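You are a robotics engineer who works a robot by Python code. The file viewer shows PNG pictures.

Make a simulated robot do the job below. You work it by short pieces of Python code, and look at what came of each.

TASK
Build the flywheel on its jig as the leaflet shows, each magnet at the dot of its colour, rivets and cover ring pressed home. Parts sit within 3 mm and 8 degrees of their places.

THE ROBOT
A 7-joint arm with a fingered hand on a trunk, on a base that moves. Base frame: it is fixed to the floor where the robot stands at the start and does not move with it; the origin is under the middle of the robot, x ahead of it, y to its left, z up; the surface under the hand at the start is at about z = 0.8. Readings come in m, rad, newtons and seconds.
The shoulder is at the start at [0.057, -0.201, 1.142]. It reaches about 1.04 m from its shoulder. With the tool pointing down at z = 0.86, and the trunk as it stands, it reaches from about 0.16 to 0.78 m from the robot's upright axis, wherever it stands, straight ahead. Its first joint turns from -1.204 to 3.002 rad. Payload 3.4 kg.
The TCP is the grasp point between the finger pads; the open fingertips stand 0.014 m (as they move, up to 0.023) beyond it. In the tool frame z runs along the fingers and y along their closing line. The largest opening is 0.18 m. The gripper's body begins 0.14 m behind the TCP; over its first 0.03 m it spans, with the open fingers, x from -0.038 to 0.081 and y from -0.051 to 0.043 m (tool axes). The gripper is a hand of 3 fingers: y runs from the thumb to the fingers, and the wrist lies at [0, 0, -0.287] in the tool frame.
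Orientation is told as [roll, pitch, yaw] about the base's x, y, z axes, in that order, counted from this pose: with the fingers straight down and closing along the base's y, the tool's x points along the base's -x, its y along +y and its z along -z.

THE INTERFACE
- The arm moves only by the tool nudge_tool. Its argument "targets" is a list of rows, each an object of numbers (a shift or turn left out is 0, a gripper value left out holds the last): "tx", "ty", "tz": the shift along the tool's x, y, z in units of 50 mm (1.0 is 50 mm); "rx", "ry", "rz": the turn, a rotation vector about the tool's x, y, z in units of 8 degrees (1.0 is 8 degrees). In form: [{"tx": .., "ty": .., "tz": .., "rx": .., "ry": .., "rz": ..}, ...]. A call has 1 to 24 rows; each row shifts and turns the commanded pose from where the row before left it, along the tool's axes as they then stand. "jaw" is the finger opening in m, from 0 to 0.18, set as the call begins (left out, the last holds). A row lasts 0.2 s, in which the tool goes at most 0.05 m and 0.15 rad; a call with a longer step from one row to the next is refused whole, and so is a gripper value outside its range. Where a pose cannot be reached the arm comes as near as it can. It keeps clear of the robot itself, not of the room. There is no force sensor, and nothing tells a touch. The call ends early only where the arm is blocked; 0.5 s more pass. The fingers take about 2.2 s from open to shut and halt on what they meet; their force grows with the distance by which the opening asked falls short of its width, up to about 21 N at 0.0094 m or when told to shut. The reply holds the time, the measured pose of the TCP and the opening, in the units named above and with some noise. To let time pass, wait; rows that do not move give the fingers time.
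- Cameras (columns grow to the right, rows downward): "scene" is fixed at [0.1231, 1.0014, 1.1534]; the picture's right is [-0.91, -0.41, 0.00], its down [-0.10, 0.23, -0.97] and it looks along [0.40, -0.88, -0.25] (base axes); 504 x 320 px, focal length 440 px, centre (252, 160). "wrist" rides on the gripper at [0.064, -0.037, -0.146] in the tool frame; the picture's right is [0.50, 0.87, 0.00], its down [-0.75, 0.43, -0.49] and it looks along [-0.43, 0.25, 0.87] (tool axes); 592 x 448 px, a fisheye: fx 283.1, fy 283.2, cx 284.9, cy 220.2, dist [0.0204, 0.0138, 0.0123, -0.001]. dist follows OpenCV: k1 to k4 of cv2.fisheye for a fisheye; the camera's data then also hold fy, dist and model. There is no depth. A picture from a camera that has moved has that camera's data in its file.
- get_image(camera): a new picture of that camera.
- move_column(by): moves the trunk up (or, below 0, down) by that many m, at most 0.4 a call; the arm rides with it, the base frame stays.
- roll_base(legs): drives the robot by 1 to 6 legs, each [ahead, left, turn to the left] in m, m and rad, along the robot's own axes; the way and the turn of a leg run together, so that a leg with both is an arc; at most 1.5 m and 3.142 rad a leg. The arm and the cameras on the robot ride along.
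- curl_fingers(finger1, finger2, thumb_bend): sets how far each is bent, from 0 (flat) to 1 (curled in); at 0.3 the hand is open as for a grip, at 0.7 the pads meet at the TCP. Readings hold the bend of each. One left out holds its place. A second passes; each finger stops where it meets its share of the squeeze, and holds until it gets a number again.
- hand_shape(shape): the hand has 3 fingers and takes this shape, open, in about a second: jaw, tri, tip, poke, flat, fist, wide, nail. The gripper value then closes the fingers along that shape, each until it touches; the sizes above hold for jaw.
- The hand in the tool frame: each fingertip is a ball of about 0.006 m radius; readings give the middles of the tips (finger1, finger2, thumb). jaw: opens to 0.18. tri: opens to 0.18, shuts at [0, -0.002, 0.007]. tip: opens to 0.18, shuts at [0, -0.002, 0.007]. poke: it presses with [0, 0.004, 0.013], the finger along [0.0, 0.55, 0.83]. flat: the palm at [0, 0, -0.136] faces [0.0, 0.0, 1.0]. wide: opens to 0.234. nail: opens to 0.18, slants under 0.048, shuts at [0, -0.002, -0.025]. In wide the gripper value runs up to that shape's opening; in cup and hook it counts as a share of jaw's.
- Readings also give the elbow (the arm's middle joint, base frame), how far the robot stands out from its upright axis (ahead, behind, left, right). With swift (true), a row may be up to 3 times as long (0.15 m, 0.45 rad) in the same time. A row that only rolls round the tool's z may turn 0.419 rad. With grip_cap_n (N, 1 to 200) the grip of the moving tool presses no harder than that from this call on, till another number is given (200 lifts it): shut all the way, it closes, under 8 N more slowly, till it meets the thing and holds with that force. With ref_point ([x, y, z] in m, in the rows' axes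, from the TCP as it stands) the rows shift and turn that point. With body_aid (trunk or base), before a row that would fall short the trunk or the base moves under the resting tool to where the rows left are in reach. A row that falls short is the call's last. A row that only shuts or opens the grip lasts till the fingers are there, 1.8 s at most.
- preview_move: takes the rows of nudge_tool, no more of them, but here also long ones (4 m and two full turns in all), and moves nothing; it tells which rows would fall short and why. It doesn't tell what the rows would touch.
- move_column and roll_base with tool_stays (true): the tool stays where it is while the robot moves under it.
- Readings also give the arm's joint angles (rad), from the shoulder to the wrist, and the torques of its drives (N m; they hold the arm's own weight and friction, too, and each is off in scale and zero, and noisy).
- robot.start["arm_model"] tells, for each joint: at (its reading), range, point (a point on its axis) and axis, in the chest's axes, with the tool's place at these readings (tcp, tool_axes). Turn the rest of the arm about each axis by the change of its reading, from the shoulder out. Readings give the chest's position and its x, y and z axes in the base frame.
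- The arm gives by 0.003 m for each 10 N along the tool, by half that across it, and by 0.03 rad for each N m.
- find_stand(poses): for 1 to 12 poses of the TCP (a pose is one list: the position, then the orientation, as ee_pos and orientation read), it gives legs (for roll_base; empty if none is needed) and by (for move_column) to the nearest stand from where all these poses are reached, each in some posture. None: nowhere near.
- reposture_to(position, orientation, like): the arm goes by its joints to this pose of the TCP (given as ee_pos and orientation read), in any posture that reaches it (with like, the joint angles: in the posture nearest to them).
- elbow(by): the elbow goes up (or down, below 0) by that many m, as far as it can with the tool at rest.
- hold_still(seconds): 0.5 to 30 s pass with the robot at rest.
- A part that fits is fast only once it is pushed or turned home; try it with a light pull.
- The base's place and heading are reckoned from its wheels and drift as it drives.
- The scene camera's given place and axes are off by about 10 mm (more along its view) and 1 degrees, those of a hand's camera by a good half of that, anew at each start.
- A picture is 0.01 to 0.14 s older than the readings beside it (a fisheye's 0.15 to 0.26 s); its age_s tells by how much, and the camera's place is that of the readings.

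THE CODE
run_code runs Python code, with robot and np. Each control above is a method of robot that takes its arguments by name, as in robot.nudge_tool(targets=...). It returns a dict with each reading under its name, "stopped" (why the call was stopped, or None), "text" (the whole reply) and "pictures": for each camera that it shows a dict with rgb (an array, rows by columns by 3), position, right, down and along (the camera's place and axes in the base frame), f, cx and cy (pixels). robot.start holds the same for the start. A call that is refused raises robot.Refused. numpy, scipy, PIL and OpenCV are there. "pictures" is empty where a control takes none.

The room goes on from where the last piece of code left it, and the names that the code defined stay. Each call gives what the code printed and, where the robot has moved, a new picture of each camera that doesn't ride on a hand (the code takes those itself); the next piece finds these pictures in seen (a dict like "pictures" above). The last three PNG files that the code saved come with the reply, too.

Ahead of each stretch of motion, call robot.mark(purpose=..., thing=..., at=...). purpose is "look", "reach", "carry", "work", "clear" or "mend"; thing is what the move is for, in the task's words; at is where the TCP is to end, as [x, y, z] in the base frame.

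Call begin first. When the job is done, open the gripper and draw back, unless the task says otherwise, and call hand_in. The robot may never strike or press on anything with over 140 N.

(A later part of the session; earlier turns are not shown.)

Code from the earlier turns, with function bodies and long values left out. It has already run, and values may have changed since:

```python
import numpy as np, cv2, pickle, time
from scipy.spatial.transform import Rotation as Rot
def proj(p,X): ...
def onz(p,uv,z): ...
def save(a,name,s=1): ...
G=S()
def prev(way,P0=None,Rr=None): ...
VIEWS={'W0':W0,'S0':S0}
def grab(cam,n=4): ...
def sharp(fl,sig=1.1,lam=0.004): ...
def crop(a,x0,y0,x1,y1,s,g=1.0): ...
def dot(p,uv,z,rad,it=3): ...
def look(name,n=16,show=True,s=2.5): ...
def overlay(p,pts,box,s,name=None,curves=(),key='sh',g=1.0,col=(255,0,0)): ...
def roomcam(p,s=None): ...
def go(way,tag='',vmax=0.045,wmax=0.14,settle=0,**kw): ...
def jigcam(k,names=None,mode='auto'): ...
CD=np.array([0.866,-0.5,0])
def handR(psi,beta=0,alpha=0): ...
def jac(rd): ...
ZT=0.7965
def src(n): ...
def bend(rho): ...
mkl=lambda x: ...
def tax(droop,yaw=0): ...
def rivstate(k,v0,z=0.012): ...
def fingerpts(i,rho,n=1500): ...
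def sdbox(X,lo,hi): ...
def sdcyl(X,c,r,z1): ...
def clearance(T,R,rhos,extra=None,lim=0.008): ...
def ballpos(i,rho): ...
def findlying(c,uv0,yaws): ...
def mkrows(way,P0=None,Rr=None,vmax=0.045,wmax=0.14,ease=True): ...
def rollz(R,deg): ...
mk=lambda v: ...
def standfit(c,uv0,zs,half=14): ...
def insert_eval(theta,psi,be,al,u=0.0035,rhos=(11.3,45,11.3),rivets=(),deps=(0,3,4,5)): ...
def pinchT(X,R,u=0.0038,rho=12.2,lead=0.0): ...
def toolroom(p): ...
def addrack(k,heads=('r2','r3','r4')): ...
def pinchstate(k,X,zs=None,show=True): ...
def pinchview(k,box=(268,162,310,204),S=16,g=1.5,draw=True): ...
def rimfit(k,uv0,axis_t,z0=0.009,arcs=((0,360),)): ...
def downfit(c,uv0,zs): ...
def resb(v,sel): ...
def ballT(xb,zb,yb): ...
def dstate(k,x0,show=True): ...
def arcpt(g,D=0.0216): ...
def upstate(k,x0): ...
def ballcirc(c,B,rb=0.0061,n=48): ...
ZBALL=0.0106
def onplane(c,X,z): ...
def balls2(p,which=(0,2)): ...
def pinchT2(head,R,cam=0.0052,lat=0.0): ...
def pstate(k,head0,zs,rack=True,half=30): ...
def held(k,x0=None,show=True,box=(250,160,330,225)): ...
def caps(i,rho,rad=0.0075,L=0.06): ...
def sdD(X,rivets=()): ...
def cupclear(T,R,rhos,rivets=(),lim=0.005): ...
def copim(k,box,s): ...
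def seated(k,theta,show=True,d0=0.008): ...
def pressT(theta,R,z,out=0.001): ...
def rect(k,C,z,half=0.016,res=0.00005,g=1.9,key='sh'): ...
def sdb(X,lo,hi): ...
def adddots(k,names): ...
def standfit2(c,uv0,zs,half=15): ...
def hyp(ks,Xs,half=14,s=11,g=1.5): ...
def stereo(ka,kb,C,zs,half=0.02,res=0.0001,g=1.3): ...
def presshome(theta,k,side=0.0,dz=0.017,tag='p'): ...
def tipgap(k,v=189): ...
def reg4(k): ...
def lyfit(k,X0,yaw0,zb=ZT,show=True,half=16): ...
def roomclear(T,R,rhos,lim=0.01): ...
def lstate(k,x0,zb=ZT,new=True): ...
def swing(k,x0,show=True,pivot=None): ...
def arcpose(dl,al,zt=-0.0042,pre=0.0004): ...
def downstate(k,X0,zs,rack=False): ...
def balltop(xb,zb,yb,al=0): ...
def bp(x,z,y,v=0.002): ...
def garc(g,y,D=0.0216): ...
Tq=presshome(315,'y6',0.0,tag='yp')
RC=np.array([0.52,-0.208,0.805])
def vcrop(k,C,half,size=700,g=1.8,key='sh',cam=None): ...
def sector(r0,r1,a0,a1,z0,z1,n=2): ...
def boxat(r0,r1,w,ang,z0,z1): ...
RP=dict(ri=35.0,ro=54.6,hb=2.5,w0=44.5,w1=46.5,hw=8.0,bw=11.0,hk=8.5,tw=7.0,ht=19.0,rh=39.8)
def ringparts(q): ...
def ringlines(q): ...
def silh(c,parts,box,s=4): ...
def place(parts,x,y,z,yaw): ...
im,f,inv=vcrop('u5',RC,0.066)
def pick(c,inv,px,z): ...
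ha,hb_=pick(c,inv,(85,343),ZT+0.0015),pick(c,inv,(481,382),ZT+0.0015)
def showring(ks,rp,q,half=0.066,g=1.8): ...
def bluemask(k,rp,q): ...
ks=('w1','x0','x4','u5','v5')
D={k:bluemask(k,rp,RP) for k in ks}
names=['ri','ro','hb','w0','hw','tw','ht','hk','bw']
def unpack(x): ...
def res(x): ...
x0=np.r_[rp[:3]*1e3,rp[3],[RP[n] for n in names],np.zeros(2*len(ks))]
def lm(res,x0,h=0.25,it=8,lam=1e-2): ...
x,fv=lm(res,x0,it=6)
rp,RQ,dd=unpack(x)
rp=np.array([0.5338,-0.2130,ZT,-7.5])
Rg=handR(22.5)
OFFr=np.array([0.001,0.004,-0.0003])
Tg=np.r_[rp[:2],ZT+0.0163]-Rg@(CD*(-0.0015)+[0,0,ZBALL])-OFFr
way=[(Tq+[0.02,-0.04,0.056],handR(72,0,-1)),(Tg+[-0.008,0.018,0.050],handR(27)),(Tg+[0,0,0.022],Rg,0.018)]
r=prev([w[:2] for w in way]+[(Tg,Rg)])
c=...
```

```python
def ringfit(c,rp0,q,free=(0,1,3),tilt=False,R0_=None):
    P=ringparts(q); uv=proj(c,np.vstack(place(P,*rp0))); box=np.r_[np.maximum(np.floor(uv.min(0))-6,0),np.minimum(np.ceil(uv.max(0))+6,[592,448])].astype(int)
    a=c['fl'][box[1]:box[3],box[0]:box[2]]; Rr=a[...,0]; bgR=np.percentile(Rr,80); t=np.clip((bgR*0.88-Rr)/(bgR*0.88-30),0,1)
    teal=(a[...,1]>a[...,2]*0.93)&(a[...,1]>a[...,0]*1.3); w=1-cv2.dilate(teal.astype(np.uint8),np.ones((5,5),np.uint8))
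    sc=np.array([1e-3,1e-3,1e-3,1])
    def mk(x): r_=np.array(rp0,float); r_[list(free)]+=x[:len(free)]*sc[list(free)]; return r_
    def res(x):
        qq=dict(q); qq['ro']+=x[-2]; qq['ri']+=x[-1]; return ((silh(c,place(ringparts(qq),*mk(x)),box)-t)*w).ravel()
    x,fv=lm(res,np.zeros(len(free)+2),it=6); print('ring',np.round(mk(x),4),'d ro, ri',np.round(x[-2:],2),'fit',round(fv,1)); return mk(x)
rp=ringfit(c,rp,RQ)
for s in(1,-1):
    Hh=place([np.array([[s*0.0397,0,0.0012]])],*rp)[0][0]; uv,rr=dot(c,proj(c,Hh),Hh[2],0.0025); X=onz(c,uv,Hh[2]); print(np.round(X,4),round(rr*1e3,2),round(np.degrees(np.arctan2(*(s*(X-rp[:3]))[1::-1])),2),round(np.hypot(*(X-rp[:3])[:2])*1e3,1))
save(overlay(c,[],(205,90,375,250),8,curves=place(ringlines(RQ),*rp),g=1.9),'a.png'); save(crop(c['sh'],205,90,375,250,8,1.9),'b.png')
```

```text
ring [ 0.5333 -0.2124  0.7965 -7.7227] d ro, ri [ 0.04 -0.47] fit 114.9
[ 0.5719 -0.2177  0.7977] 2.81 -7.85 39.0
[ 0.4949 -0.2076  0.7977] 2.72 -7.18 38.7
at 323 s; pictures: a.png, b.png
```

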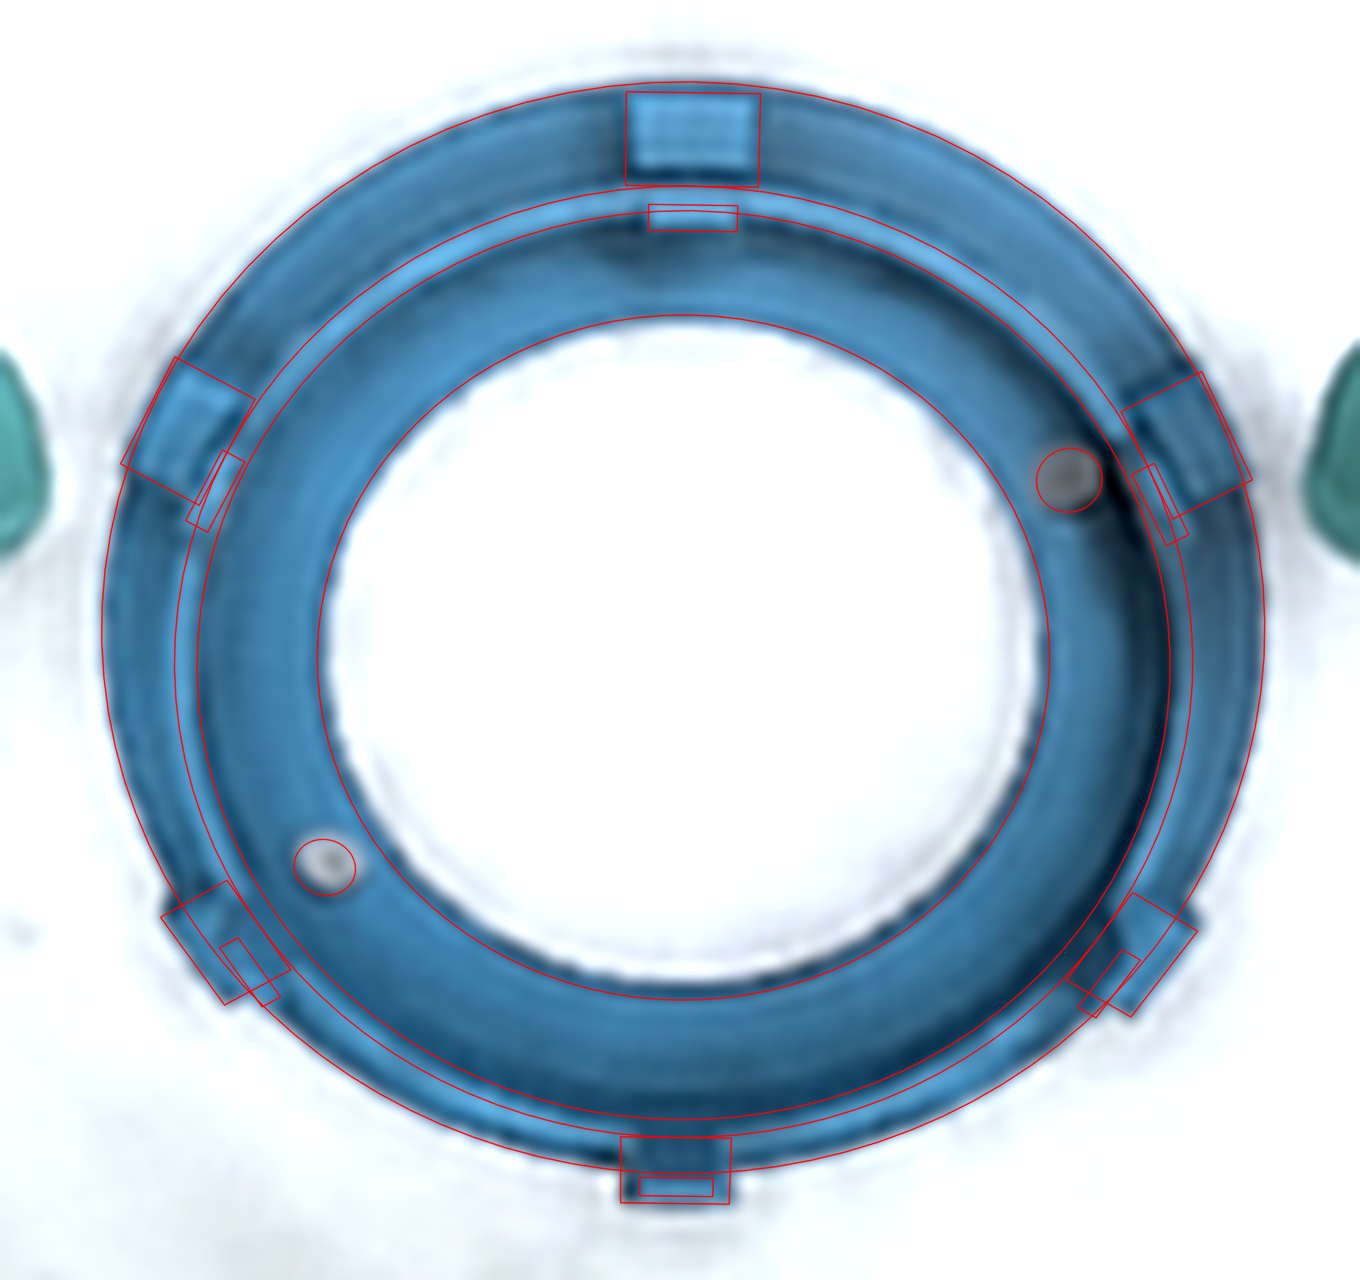

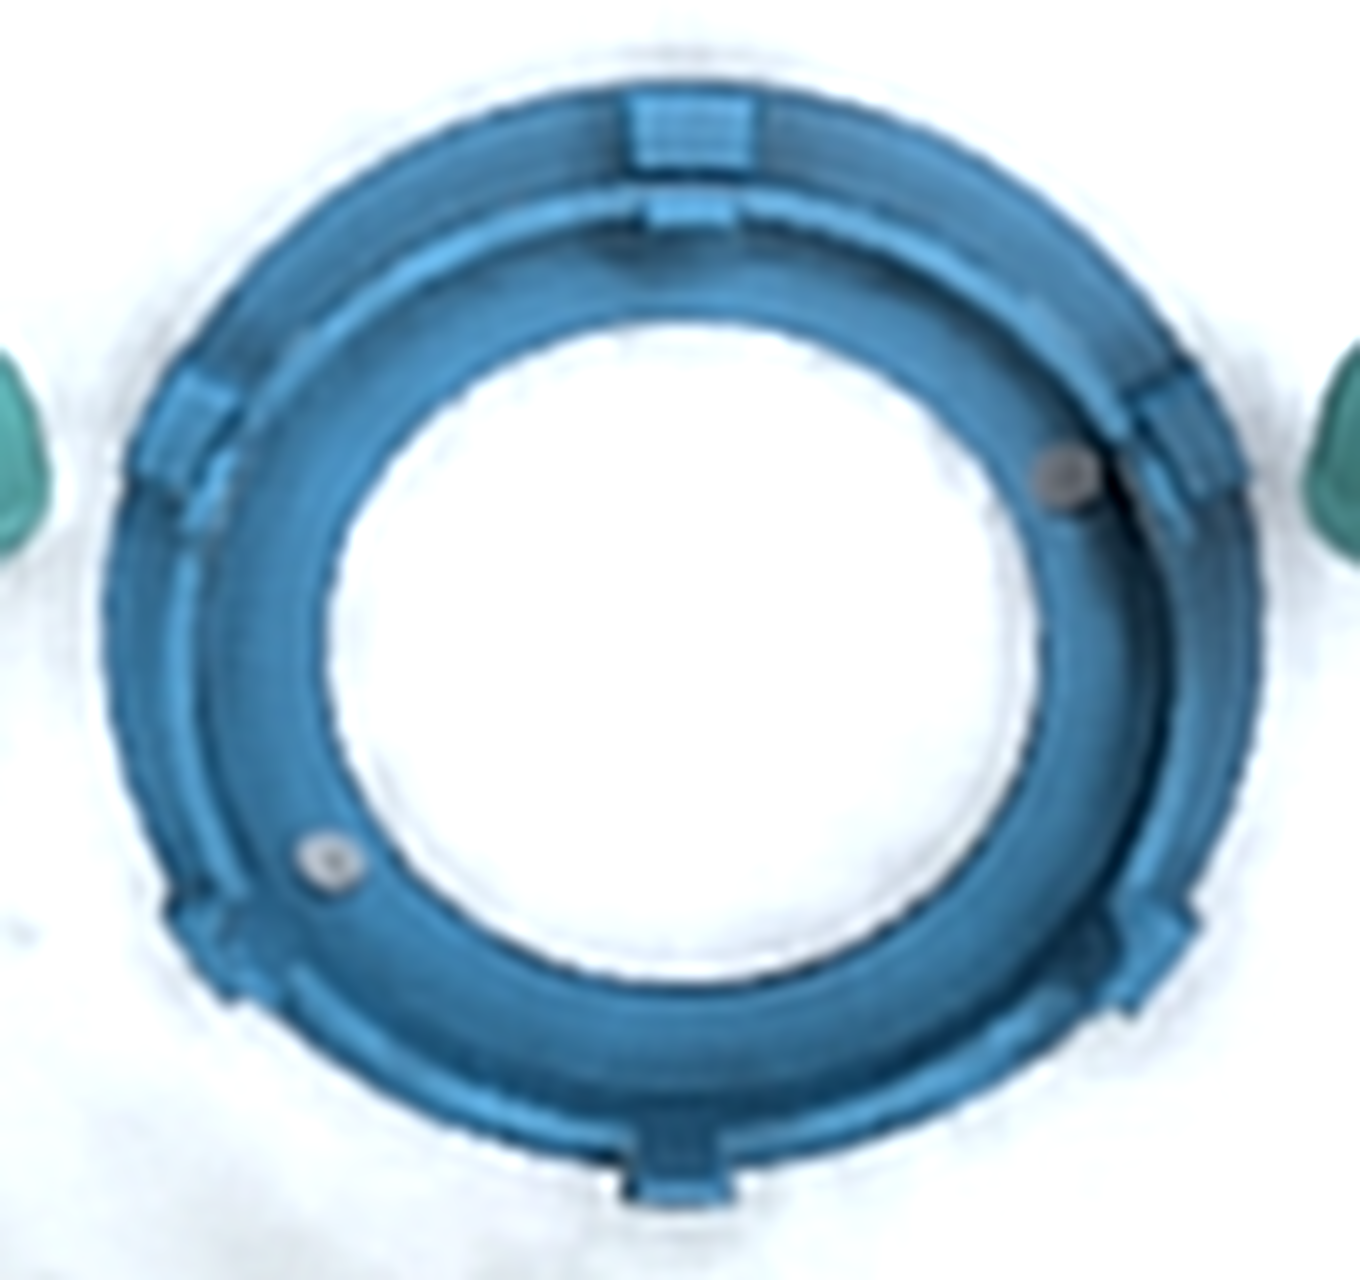

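```python
P_,R_=c['tool']; cd=R_@CD; psi_now=np.degrees(np.arctan2(cd[1],cd[0]))+150; print(psi_now); dpsi=(-7.6+30)-psi_now
Rg=Rot.from_euler('z',dpsi,degrees=True).as_matrix()@G.R
Tg=np.r_[rp[:2],ZT+0.0161]-R_@(CD*(-0.0015)+[0,0,ZBALL])-(P_-G.P); print(Tg-G.P)
go([(Tg+[0,0,0.008],Rg,0.014),(Tg,Rg,0.004)],'down',settle=3,grip_cap_n=6)
p=look('z1',show=False); c=jigcam('z1'); P_,R_=c['tool']; rp1=ringfit(c,rp,RQ)
def tipsroom(c,rd=None):
    P_,R_=c['tool']; T=np.array((rd or c['read'])['fingertips']); return [P_+R_@(t*[1,1,0]+[0,0,ZBALL]-CD*0.0015) for t in T]
for b in tipsroom(c): d=b-rp1[:3]; print('r',round(np.hypot(*d[:2])*1e3,1),'angle off the post',round((np.degrees(np.arctan2(d[1],d[0]))-rp1[3]+30)%60-30,1),'z',round(d[2]*1e3,1))
save(overlay(c,[],(170,100,410,290),6,curves=place(ringlines(RQ),*rp1)[6:]+[ballcirc(c,b) for b in tipsroom(c)],g=1.7),'a.png')
```

```text
22.87820077692305
[-0.00115267 -0.00029779 -0.02172271]
down t=323.9 pos=[ 0.5356 -0.2163  0.8262] err_mm=[4.9 2.2 2.2] rpy=[-0.1  0.1 22.4] rerr=[-0.15  0.06  0.38] w=0.1089 stop=None
   q [1.658, 1.112, -1.587, 1.157, 1.567, -1.518, -1.915] tips [[0.0521, 0.03, 0.0078], [-0.0521, 0.0306, 0.008], [-0.0002, -0.0606, 0.0085]] bend [0.46, 0.46, 0.46]
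z1 cam-tool [ 0.5348 -0.2159  0.8242] minus cmd [4.1  2.58 0.21] [-0.15 -0.05  0.33]
z1 ['L7', 'Yf', 'Wn'] d [-0.5 -1.2 -0.2] [0.01 0.04 0.03] res 0.17 tool-cmd [1.3 4.2 0. ]
ring [ 0.5333 -0.2123  0.7965 -7.9086] d ro, ri [ 0.26 -0.46] fit 248.5
r 60.4 angle off the post 1.2 z 16.9
r 59.5 angle off the post 0.5 z 16.8
r 61.2 angle off the post -0.1 z 17.0
at 324 s; pictures: scene, a.png
```

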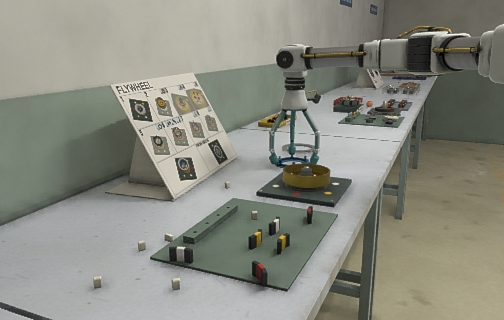

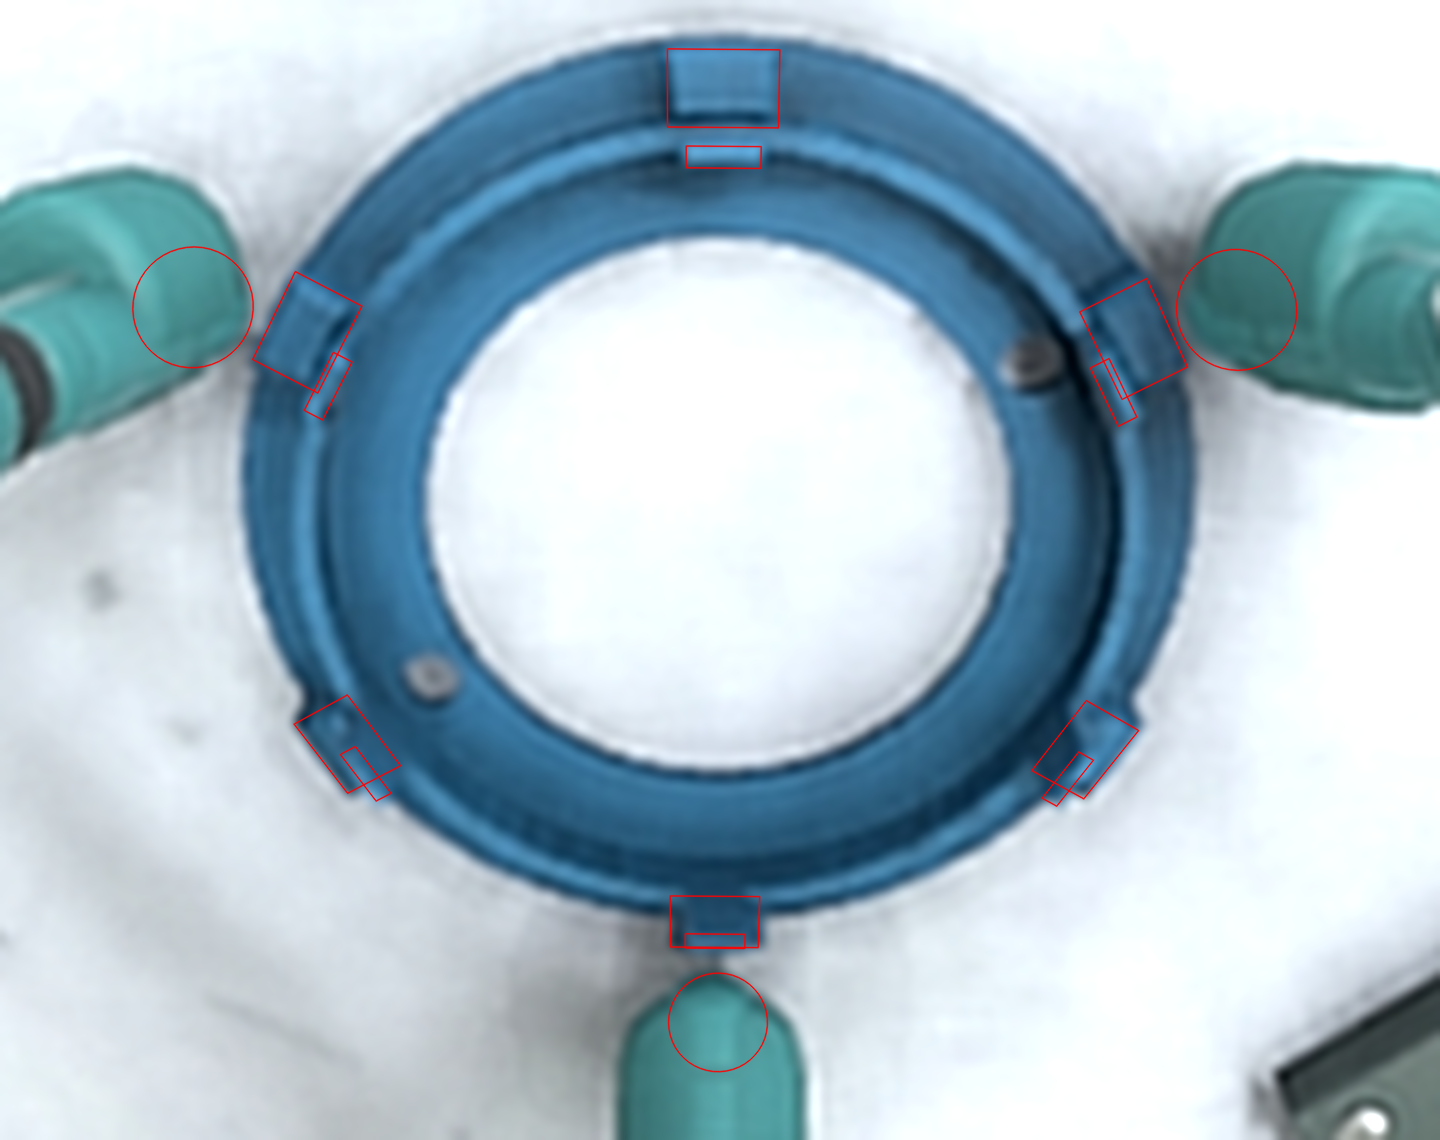

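```python
p=look('z2',n=12,show=True,s=2.2)
c=roomcam(p); c['tool']=toolroom(p); G.cams['z2']=c
P_,R_=c['tool']
for t in tipsroom(c):
    d=t-rp[:3]; print(np.round([np.hypot(*d[:2])*1e3,np.degrees(np.arctan2(d[1],d[0]))-rp[3],d[2]*1e3],1))
print(G.last['text'])
```

```text
z2 cam-tool [ 0.5348 -0.2159  0.8242] minus cmd [4.1  2.58 0.21] [-0.15 -0.05  0.33]
[ 60.1 179.6  17. ]
[60.9 60.7 17. ]
[ 60.2 -59.5  17.2]
clock: 323.9
ee_pos: [0.5356, -0.2163, 0.8262]
orientation: [-0.002, 0.002, 0.391]
gripper_width: 0.1089
shape: jaw
bend: [0.46, 0.46, 0.46]
fingertips: [[0.0521, 0.03, 0.0078], [-0.0521, 0.0306, 0.008], [-0.0002, -0.0606, 0.0085]]
joint angles: [1.658, 1.112, -1.587, 1.157, 1.567, -1.518, -1.915]
joint torques: [12.28, -1.1, 11.78, 0.36, -0.67, 0.12, 0.17]
elbow: [0.1725, -0.1245, 1.1333]
joints allow a turn about the tool's z of: [4.887, -1.047]
trunk travel left (down, up): [-0.25, 0.292]
robot x, y, heading: [-0.0883, 0.4085, -0.0]
stands out: [0.677, 0.283, 0.27, 0.707]
chest position: [-0.0431, 0.3984, 1.1445]
chest axes: [[0.9921, 0.0017, -0.1253], [-0.0009, 1.0, 0.0063], [0.1253, -0.0062, 0.9921]]
at 324 s; pictures: z2.png
```

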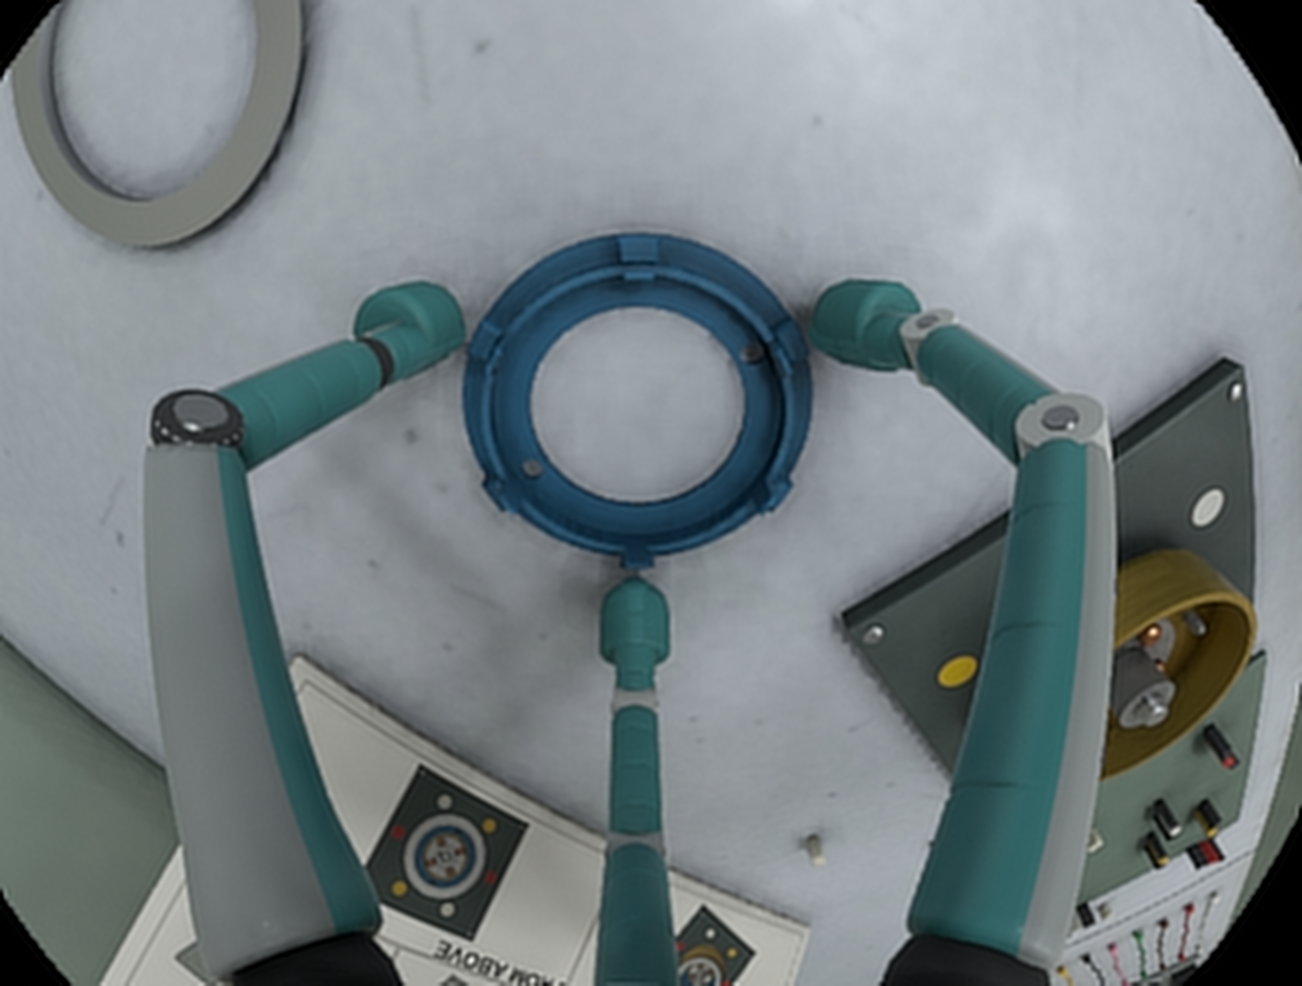

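```python
psi=22.4
print(np.degrees(Rot.from_matrix(G.R@handR(22.4).T).as_rotvec()))
T=G.P+[0,0,-0.0008]
robot.mark(purpose='reach',thing='blue ring',at=T.tolist())
go([(T,handR(22.15))],'trim',settle=1)
r=go([(T,handR(22.15))],'close',settle=7,jaw=0.078,grip_cap_n=6)
p=look('z3',n=12,show=True,s=2.2)
c=roomcam(p); c['tool']=toolroom(p); G.cams['z3']=c
for t in tipsroom(c):
    d=t-rp[:3]; print(np.round([np.hypot(*d[:2])*1e3,np.degrees(np.arctan2(d[1],d[0]))-rp[3],d[2]*1e3],1))
```

```text
[ 0.          0.         -0.37820078]
trim t=324.4 pos=[ 0.5357 -0.2163  0.8242] err_mm=[5.  2.2 1. ] rpy=[-0.1  0.1 22.4] rerr=[-0.15  0.06  0.25] w=0.1089 stop=None
   q [1.656, 1.112, -1.587, 1.155, 1.567, -1.517, -1.915] tips [[0.0521, 0.03, 0.0078], [-0.0521, 0.0306, 0.008], [-0.0002, -0.0606, 0.0085]] bend [0.46, 0.46, 0.46]
close t=326.6 pos=[ 0.5357 -0.2162  0.8242] err_mm=[5.  2.3 1. ] rpy=[-0.1  0.1 22.4] rerr=[-0.15  0.06  0.25] w=0.088 stop=None
   q [1.656, 1.112, -1.587, 1.155, 1.567, -1.517, -1.915] tips [[0.0438, 0.025, 0.0065], [-0.0434, 0.0261, 0.0063], [0.0005, -0.0506, 0.0071]] bend [0.5, 0.5, 0.5]
z3 cam-tool [ 0.5349 -0.2145  0.8238] minus cmd [4.13 3.97 0.66] [-0.11 -0.06  0.21]
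[ 50.6 178.2  16.7]
[52.3 62.2 16.7]
[ 48.9 -59.5  16.8]
at 327 s; pictures: scene, z3.png
```

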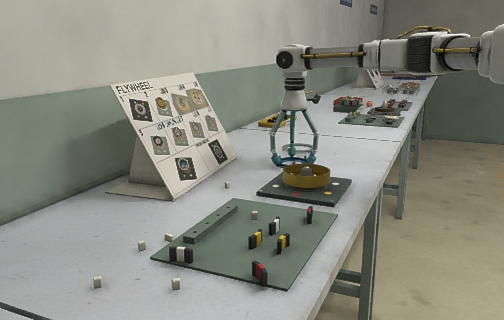

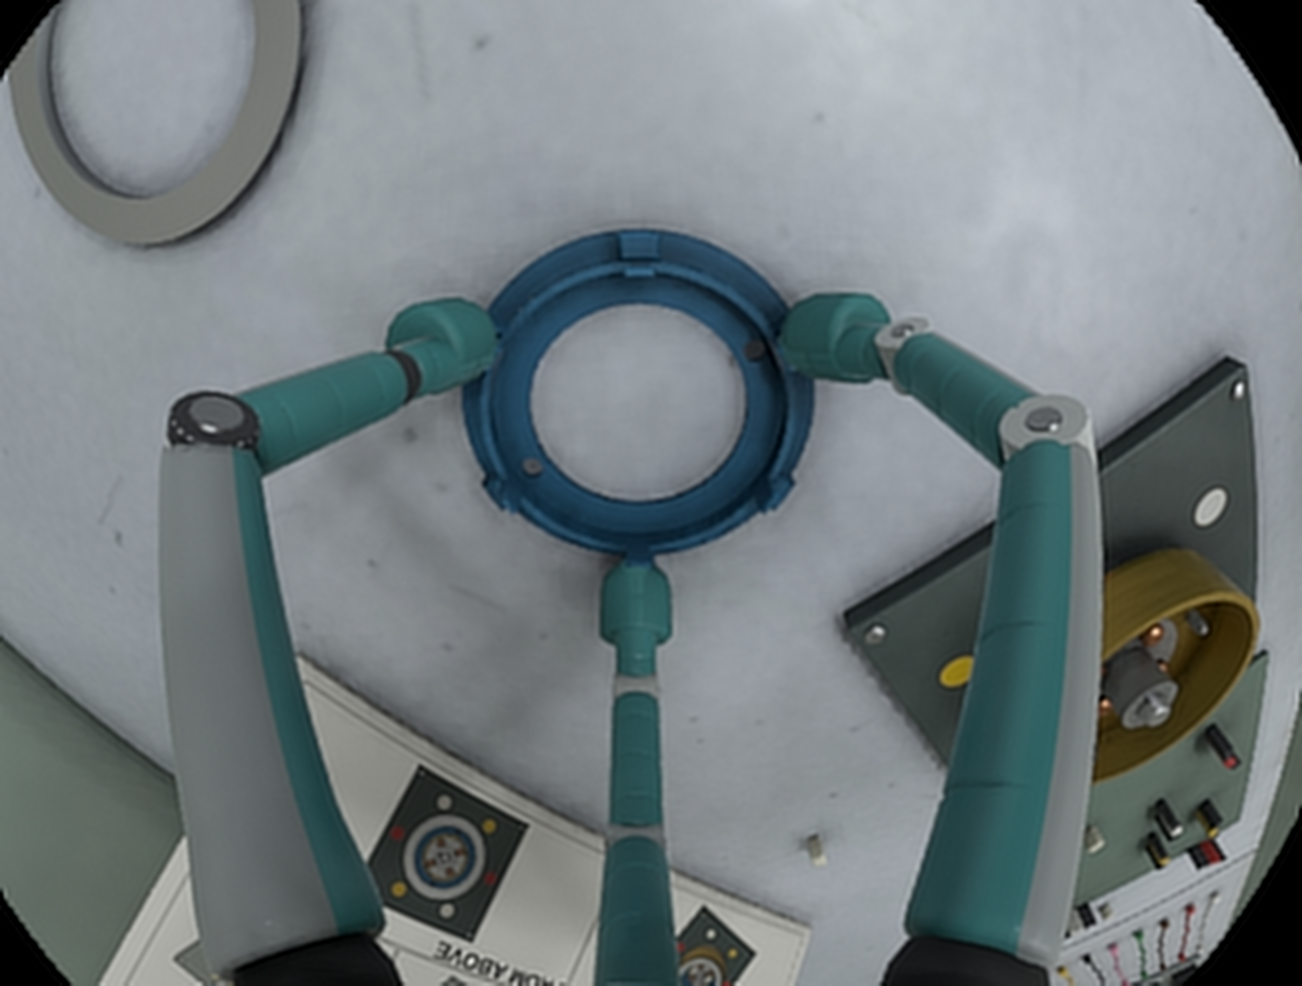

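```python
off=G.cams['z3']['tool'][0]-G.P; print(off)
J=G.jig[:3].copy()
Tj=np.r_[J[:2],0.893]-off*[1,1,0]
robot.mark(purpose='carry',thing='blue ring',at=(np.r_[Tj[:2],0.866]).tolist())
prev([(np.r_[G.P[:2],0.89],G.R),(Tj,handR(30.3))])
r=go([(G.P+[0,0,0.008],None,0.004),(G.P+[0,0,0.03],None,0.011)],'lift',settle=2)
p=look('z4',n=12,show=True,s=2.2)
```

```text
[0.00178646 0.00684623 0.00065745]
every row is in reach
fingertips at the last pose, as now bent (base frame): [[0.376, -0.009, 0.886], [0.452, 0.037, 0.886], [0.452, -0.051, 0.886]]
lift t=327.9 pos=[ 0.5344 -0.2145  0.8543] err_mm=[3.7 4.  1.1] rpy=[-0.1  0.1 22.4] rerr=[-0.15  0.06  0.25] w=0.088 stop=None
   q [1.696, 1.117, -1.564, 1.164, 1.559, -1.578, -1.913] tips [[0.0438, 0.025, 0.0065], [-0.0434, 0.0261, 0.0063], [0.0005, -0.0506, 0.0071]] bend [0.5, 0.5, 0.5]
z4 cam-tool [ 0.5336 -0.2149  0.8546] minus cmd [2.9  3.61 1.41] [-0.2   0.    0.18]
at 328 s; pictures: scene, z4.png
```

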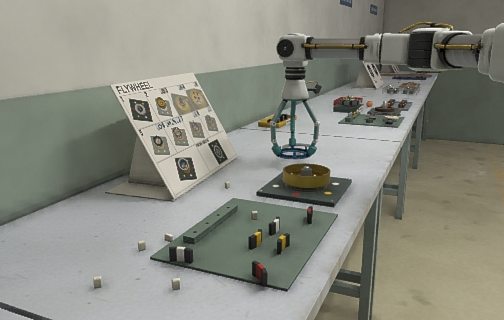

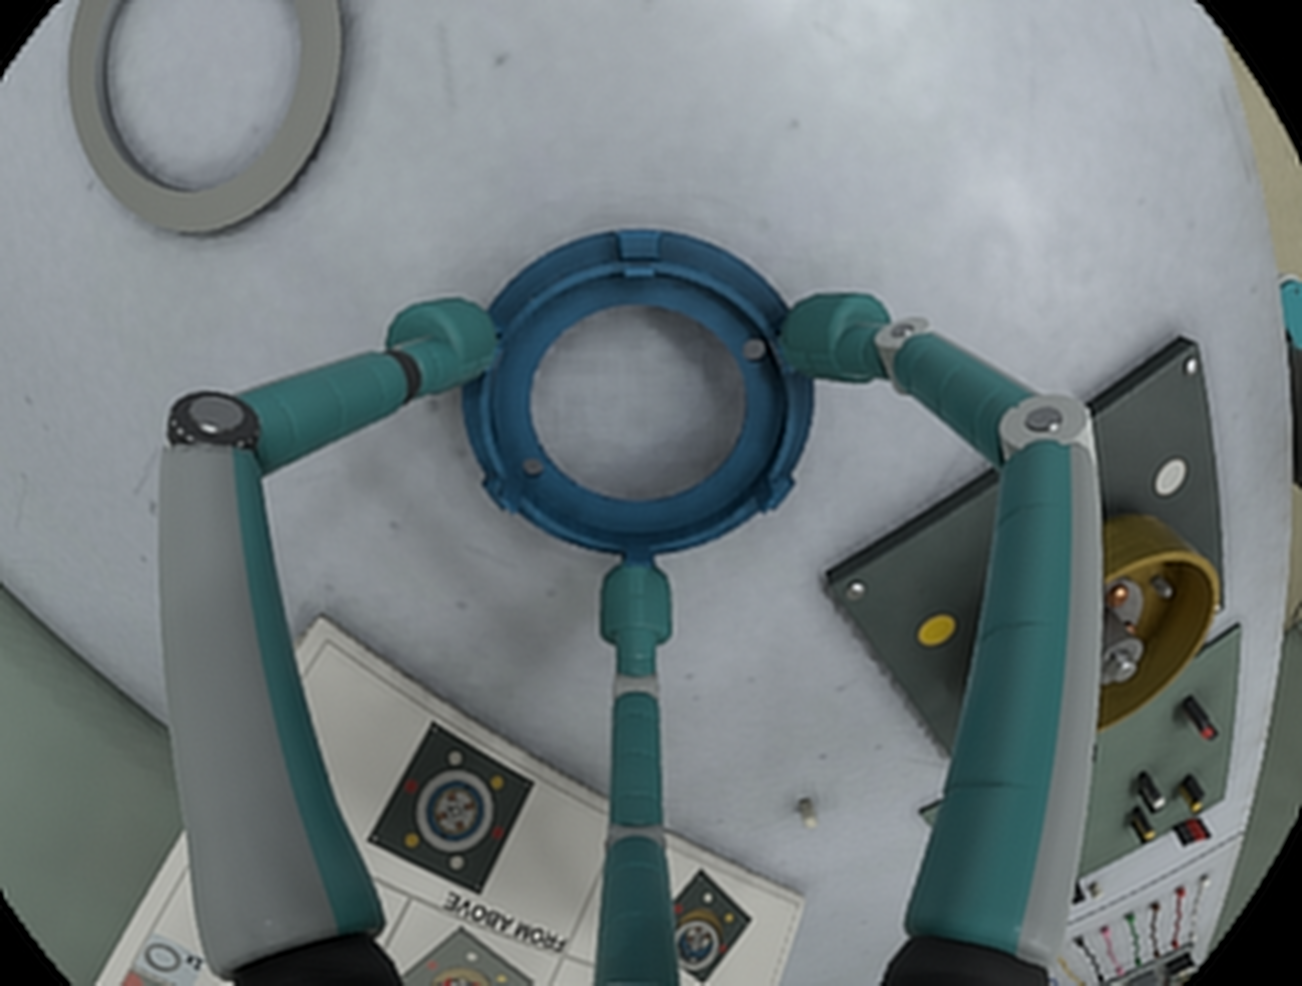

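```python
p=VIEWS['z4']; c=roomcam(p); c['tool']=toolroom(p); G.cams['z4']=c
RQ.update(ri=33.6,ro=54.4,rh=38.9)
def placeR(parts,P,R): return [X@R.T+P for X in parts]
def ringfit6(c,P0,R0,q,mode='dark',free=(0,1,2,3,4,5),fitr=False):
    Pp=ringparts(q); uv=proj(c,np.vstack(placeR(Pp,P0,R0))); box=np.r_[np.maximum(np.floor(uv.min(0))-6,0),np.minimum(np.ceil(uv.max(0))+6,[592,448])].astype(int)
    a=c['fl'][box[1]:box[3],box[0]:box[2]]
    bl=(a[...,2]-a[...,0])
    Rr=a[...,0]
    m0=silh(c,placeR(Pp,P0,R0),box)
    far=(cv2.dilate((m0>0.02).astype(np.uint8),np.ones((5,5),np.uint8))==0)
    teal=(a[...,1]>a[...,2]*0.93)&(a[...,1]>a[...,0]*1.3); w=1-cv2.dilate(teal.astype(np.uint8),np.ones((5,5),np.uint8))
    # local background and foreground
    wb=(far&(w>0)).astype(np.float32); wf=((cv2.erode((m0>0.98).astype(np.uint8),np.ones((4,4),np.uint8))>0)&(w>0)).astype(np.float32)
    bl_=lambda x,ww,s:cv2.GaussianBlur(x*ww[...,None],(0,0),s)/(cv2.GaussianBlur(ww,(0,0),s)[...,None]+1e-9)
    B=bl_(a,wb,3); F=bl_(a,wf,3); d=F-B; t=np.clip(((a-B)*d).sum(-1)/((d*d).sum(-1)+1e-6),0,1)
    band=(cv2.dilate((m0>0.02).astype(np.uint8),np.ones((7,7),np.uint8))>0)&~(cv2.erode((m0>0.98).astype(np.uint8),np.ones((7,7),np.uint8))>0)
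    w=w*band
    def mk(x):
        v=np.zeros(6); v[list(free)]=x[:len(free)]; return P0+v[:3]*1e-3,Rot.from_rotvec(np.radians(v[3:])).as_matrix()@R0
    def res(x):
        qq=dict(q)
        if fitr: qq['ro']+=x[-2]; qq['ri']+=x[-1]
        return ((silh(c,placeR(ringparts(qq),*mk(x)),box)-t)*w).ravel()
    x,fv=lm(res,np.zeros(len(free)+2*fitr),it=7); print('x',np.round(x,2),'fit',round(fv,1)); return mk(x)
P_,R_=c['tool']
P0=np.r_[(P_+R_@(-CD*0.0015))[:2],P_[2]-0.0106-0.0167]; R0=Rot.from_euler('z',-7.7,degrees=True).as_matrix()
Pr,Rr_=ringfit6(c,P0,R0,RQ)
Pr,Rr_=ringfit6(c,Pr,Rr_,RQ)
print(Pr-P_,Rot.from_matrix(Rr_).as_euler('xyz',degrees=True))
Pr2,Rr2=ringfit6(c,P0,R0,RQ,free=(0,1,5),fitr=True)
print(Pr2-P_,Rot.from_matrix(Rr2).as_euler('xyz',degrees=True))
def showring6(k,P,R,q,half=0.066,g=1.8,extra=(),size=1000):
    im,f,inv=vcrop(k,P+[0,0,0.008],half,size=size,g=g)
    for L in placeR(ringlines(q),P,R): cv2.polylines(im,[np.round(f(L)*16).astype(np.int32)],False,(255,0,0),1,cv2.LINE_AA,4)
    for L in extra: cv2.polylines(im,[np.round(f(L)*16).astype(np.int32)],False,(255,255,0),1,cv2.LINE_AA,4)
    save(im,'a.png')
showring6('z4',Pr,Rr_,RQ)
```

```text
x [-0.71 -0.17  1.53 -0.91  0.3   0.24] fit 75.9
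x [0. 0. 0. 0. 0. 0.] fit 78.6
[ 0.0002078   0.00101776 -0.02576592] [-0.94372646  0.17215521 -7.45987476]
x [-0.35  0.22  0.36  0.46 -0.19] fit 57.7
[ 0.00056724  0.00140808 -0.0273    ] [ 0.          0.         -7.33696347]
at 328 s; pictures: a.png
```

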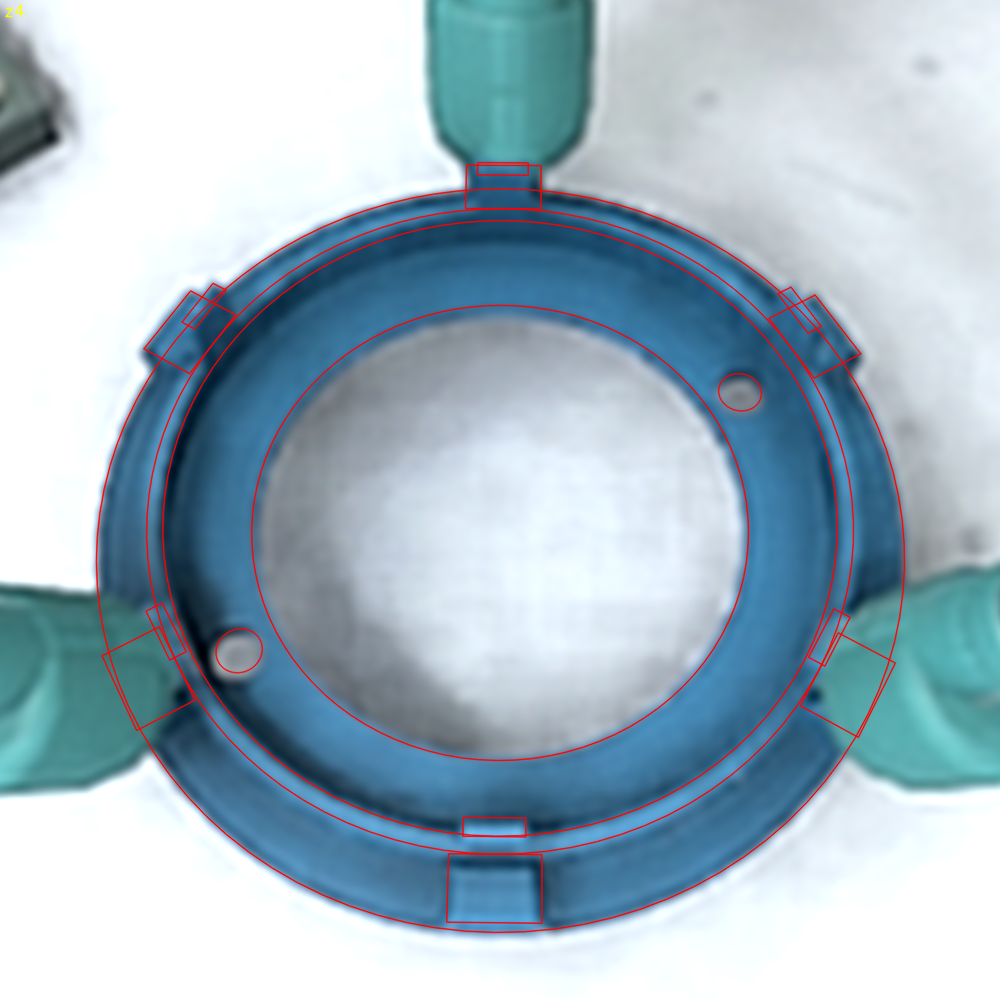

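```python
G.ringT=(R_.T@(Pr2-P_),R_.T@Rr2); RQ.update(ro=54.8,ri=33.4,rh=39.4)
Rj=handR(29.8)
off=np.array([0.0005,0.0056,0.0]); d=Rj@G.ringT[0]
Tj=np.r_[J[:2],0.0]-off*[1,1,0]-d*[1,1,0]
zr=J[2]+0.0395; print('rim',zr)
mid=np.r_[G.P[:2]+0.25*(Tj[:2]-G.P[:2]),0.893]
r=go([(mid,handR(24),0.03),(Tj+[0,0,0.895],Rj,0.035),(Tj+[0,0,zr+0.0273+0.005],Rj,0.008)],'carry',settle=4)
p=look('z5',n=16,show=True,s=2.2); c=jigcam('z5')
```

```text
rim 0.8490651052570325
carry t=333.2 pos=[ 0.517  -0.2067  0.8816] err_mm=[ 25.3 -66.6 -11.7] rpy=[-90.2 -81.1 107.2] rerr=[ 25.62 -86.32   0.68] w=0.0875 stop=stopped in row 16: the arm was blocked; the commanded pose is now the measured one
!! out of reach, approached as far as the arm can: row 15 (row 15: joint 7 at its end (1 is at the shoulder); short by 0.002 m and 0.14 rad)
!! stopped in row 16: the arm was blocked; the commanded pose is now the measured one
   q [0.326, 0.414, 0.986, 1.592, 1.504, -1.339, -2.813] tips [[0.0435, 0.0266, 0.0077], [-0.0441, 0.0244, 0.0069], [0.0005, -0.0506, 0.0071]] bend [0.5, 0.5, 0.51]
clock: 333.2
ee_pos: [0.517, -0.2067, 0.8816]
orientation: [-1.575, -1.416, 1.871]
gripper_width: 0.0875
shape: jaw
bend: [0.5, 0.5, 0.51]
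fingertips: [[0.0435, 0.0266, 0.0077], [-0.0441, 0.0244, 0.0069], [0.0005, -0.0506, 0.0071]]
joint angles: [0.326, 0.414, 0.986, 1.592, 1.504, -1.339, -2.813]
joint torques: [5.77, 10.02, 1.48, 12.84, -0.13, 0.31, 0.29]
elbow: [0.0589, 0.0248, 0.8129]
out of reach, approached as far as the arm can: row 15 (row 15: joint 7 at its end (1 is at the shoulder); short by 0.002 m and 0.14 rad)
joints allow a turn about the tool's z of: [5.934, 0.0]
trunk travel left (down, up): [-0.251, 0.291]
robot x, y, heading: [-0.0823, 0.4054, 0.002]
stands out: [0.63, 0.284, 0.27, 0.755]
chest position: [-0.047, 0.3973, 1.1433]
chest axes: [[0.9923, 0.0028, -0.1239], [-0.0021, 1.0, 0.0058], [0.1239, -0.0055, 0.9923]]
stopped in row 16: the arm was blocked; the commanded pose is now the measured one
z5 cam-tool [ 0.5174 -0.2078  0.8821] minus cmd [ 0.42 -1.12  0.46] [-52.08 171.31 -15.79]
Traceback (most recent call last):
  File "code251", line 8, in <module>
    p=look('z5',n=16,show=True,s=2.2); c=jigcam('z5')
                                         ~~~~~~^^^^^^
  File "code37", line 12, in jigcam
    s=least_squares(lambda d:np.r_[((proj(mk(d),X)-UV)/sg).ravel(),d[:3]/0.0012,d[3:]/0.0017],np.zeros(6),x_scale=0.001,loss='soft_l1',f_scale=2)
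  File "code37", line 12, in <lambda>
    s=least_squares(lambda d:np.r_[((proj(mk(d),X)-UV)/sg).ravel(),d[:3]/0.0012,d[3:]/0.0017],np.zeros(6),x_scale=0.001,loss='soft_l1',f_scale=2)
                                     ~~~~^^^^^^^^^
  File "code2", line 18, in proj
    X=np.asarray(X,float); c=(X-p['position'])@camR(p)
                              ~^~~~~~~~~~~~~~
ValueError: operands could not be broadcast together with shapes (0,) (3,)
at 333 s; pictures: scene, z5.png
```

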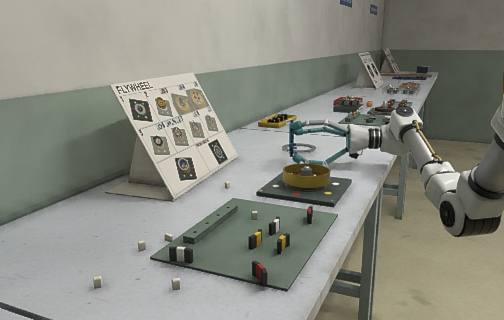

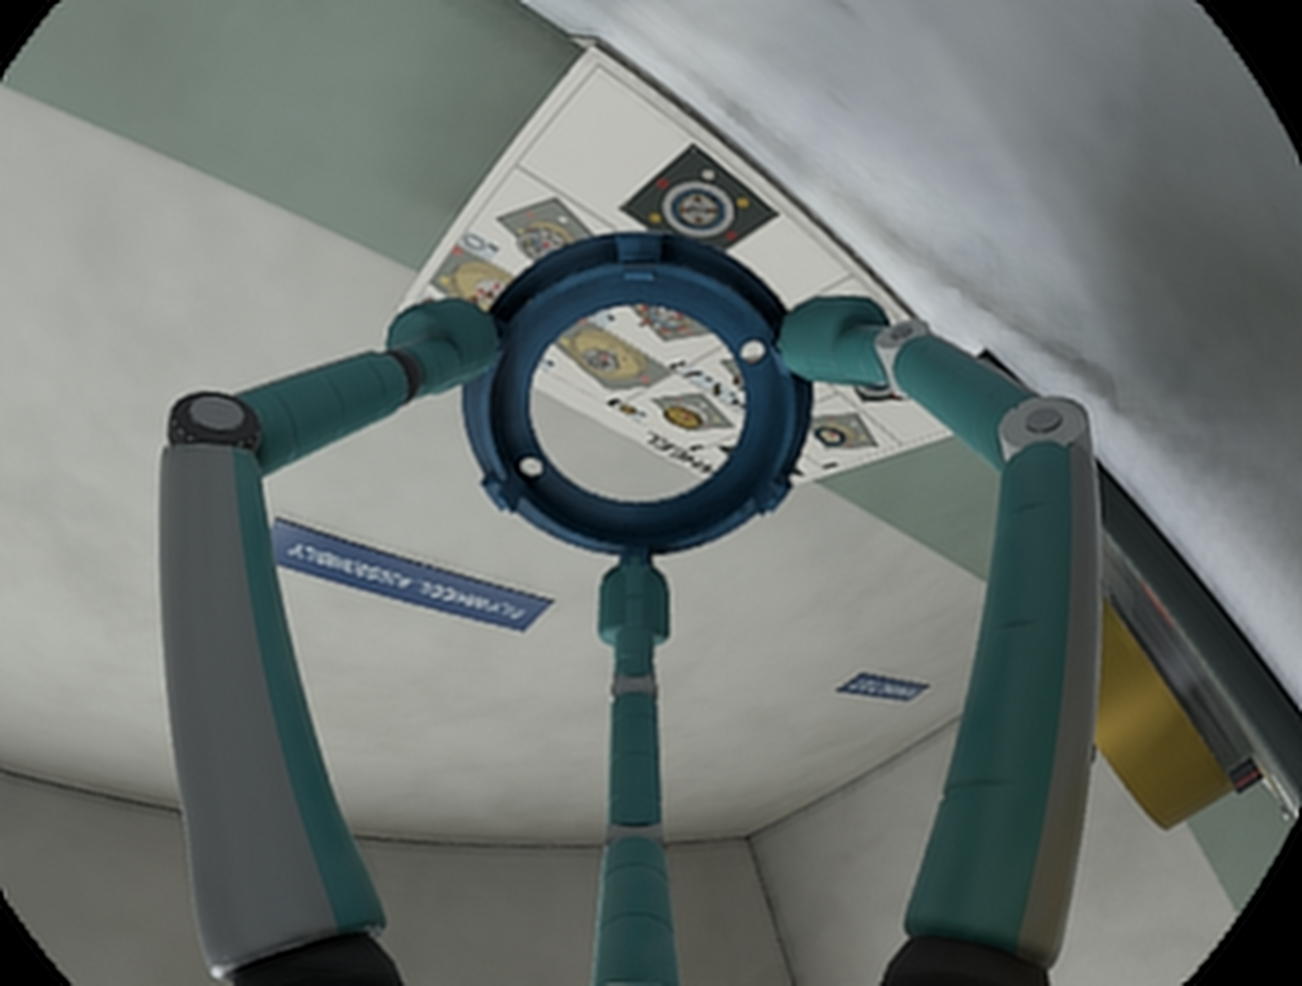

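```python
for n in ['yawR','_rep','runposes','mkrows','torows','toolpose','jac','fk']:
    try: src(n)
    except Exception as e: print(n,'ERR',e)
print(R0)
import inspect
used=set()
for k,v in list(globals().items()):
    if inspect.isfunction(v):
        def names(co):
            s=set(co.co_names)
            for x in co.co_consts:
                if inspect.iscode(x): s|=names(x)
            return s
        for nm in names(v.__code__):
            if nm in globals() and not callable(globals()[nm]) and not inspect.ismodule(globals()[nm]): used.add(nm)
print(sorted(used))
```

```text
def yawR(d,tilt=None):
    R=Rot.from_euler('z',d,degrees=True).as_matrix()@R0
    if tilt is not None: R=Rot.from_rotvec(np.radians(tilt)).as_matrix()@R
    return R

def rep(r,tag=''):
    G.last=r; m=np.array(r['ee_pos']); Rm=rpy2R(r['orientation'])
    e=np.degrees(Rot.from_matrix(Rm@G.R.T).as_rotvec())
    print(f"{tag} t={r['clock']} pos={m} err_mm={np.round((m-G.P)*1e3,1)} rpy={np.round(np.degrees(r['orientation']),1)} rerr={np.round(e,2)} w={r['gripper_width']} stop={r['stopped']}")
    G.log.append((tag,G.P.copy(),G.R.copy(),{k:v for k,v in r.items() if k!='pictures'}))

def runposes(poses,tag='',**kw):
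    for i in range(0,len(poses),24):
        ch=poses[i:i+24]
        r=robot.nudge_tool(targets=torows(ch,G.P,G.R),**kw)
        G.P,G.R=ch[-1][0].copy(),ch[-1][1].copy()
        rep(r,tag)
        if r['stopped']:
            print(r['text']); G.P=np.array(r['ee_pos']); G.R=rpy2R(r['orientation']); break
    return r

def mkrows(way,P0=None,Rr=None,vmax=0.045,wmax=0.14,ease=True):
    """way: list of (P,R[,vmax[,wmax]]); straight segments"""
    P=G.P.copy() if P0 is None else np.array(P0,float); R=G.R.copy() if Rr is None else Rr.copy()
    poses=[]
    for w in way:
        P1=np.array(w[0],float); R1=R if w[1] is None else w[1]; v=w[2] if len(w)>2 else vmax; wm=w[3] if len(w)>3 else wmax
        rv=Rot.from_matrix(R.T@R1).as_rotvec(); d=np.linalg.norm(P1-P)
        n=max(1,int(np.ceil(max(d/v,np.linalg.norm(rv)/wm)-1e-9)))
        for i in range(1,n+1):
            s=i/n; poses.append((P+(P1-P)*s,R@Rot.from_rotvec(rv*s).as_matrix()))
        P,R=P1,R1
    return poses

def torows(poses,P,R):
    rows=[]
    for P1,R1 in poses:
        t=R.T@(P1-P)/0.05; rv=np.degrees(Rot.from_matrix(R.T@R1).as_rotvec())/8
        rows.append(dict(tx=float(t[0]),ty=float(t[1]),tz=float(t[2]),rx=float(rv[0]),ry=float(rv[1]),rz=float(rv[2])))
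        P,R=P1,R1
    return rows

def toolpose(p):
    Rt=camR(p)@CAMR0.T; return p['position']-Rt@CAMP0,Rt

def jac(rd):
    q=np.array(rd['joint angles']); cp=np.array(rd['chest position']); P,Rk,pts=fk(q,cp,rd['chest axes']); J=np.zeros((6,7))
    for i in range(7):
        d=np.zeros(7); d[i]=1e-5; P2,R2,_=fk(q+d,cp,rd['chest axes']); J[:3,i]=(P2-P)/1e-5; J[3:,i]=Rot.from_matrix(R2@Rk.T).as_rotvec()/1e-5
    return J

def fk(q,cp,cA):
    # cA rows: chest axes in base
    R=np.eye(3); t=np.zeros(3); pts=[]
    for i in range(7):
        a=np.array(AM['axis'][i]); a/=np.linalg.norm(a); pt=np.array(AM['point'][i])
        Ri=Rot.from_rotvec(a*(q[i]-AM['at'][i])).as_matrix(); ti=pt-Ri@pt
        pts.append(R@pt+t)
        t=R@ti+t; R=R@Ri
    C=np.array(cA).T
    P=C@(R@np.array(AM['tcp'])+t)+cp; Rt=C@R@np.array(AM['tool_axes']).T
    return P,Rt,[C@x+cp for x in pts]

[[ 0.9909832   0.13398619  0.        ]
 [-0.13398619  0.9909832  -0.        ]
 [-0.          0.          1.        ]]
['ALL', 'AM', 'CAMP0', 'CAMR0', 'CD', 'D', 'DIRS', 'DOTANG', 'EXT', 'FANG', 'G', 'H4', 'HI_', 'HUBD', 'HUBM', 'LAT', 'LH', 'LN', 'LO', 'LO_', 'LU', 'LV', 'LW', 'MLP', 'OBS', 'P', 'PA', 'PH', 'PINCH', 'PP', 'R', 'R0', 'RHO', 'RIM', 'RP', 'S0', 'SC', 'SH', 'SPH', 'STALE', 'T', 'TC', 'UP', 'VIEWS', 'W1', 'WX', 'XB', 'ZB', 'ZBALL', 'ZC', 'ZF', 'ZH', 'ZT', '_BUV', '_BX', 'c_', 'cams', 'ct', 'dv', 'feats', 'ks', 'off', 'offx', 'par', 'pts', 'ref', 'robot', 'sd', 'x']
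at 333 s; pictures: none, as the robot has not moved
```

```python
s=grab('scene',16); save(crop(sharp(s['fl'],1.0,0.01),220,70,504,300,5,1.2),'a.png')
```

```text
at 333 s; pictures: a.png
```

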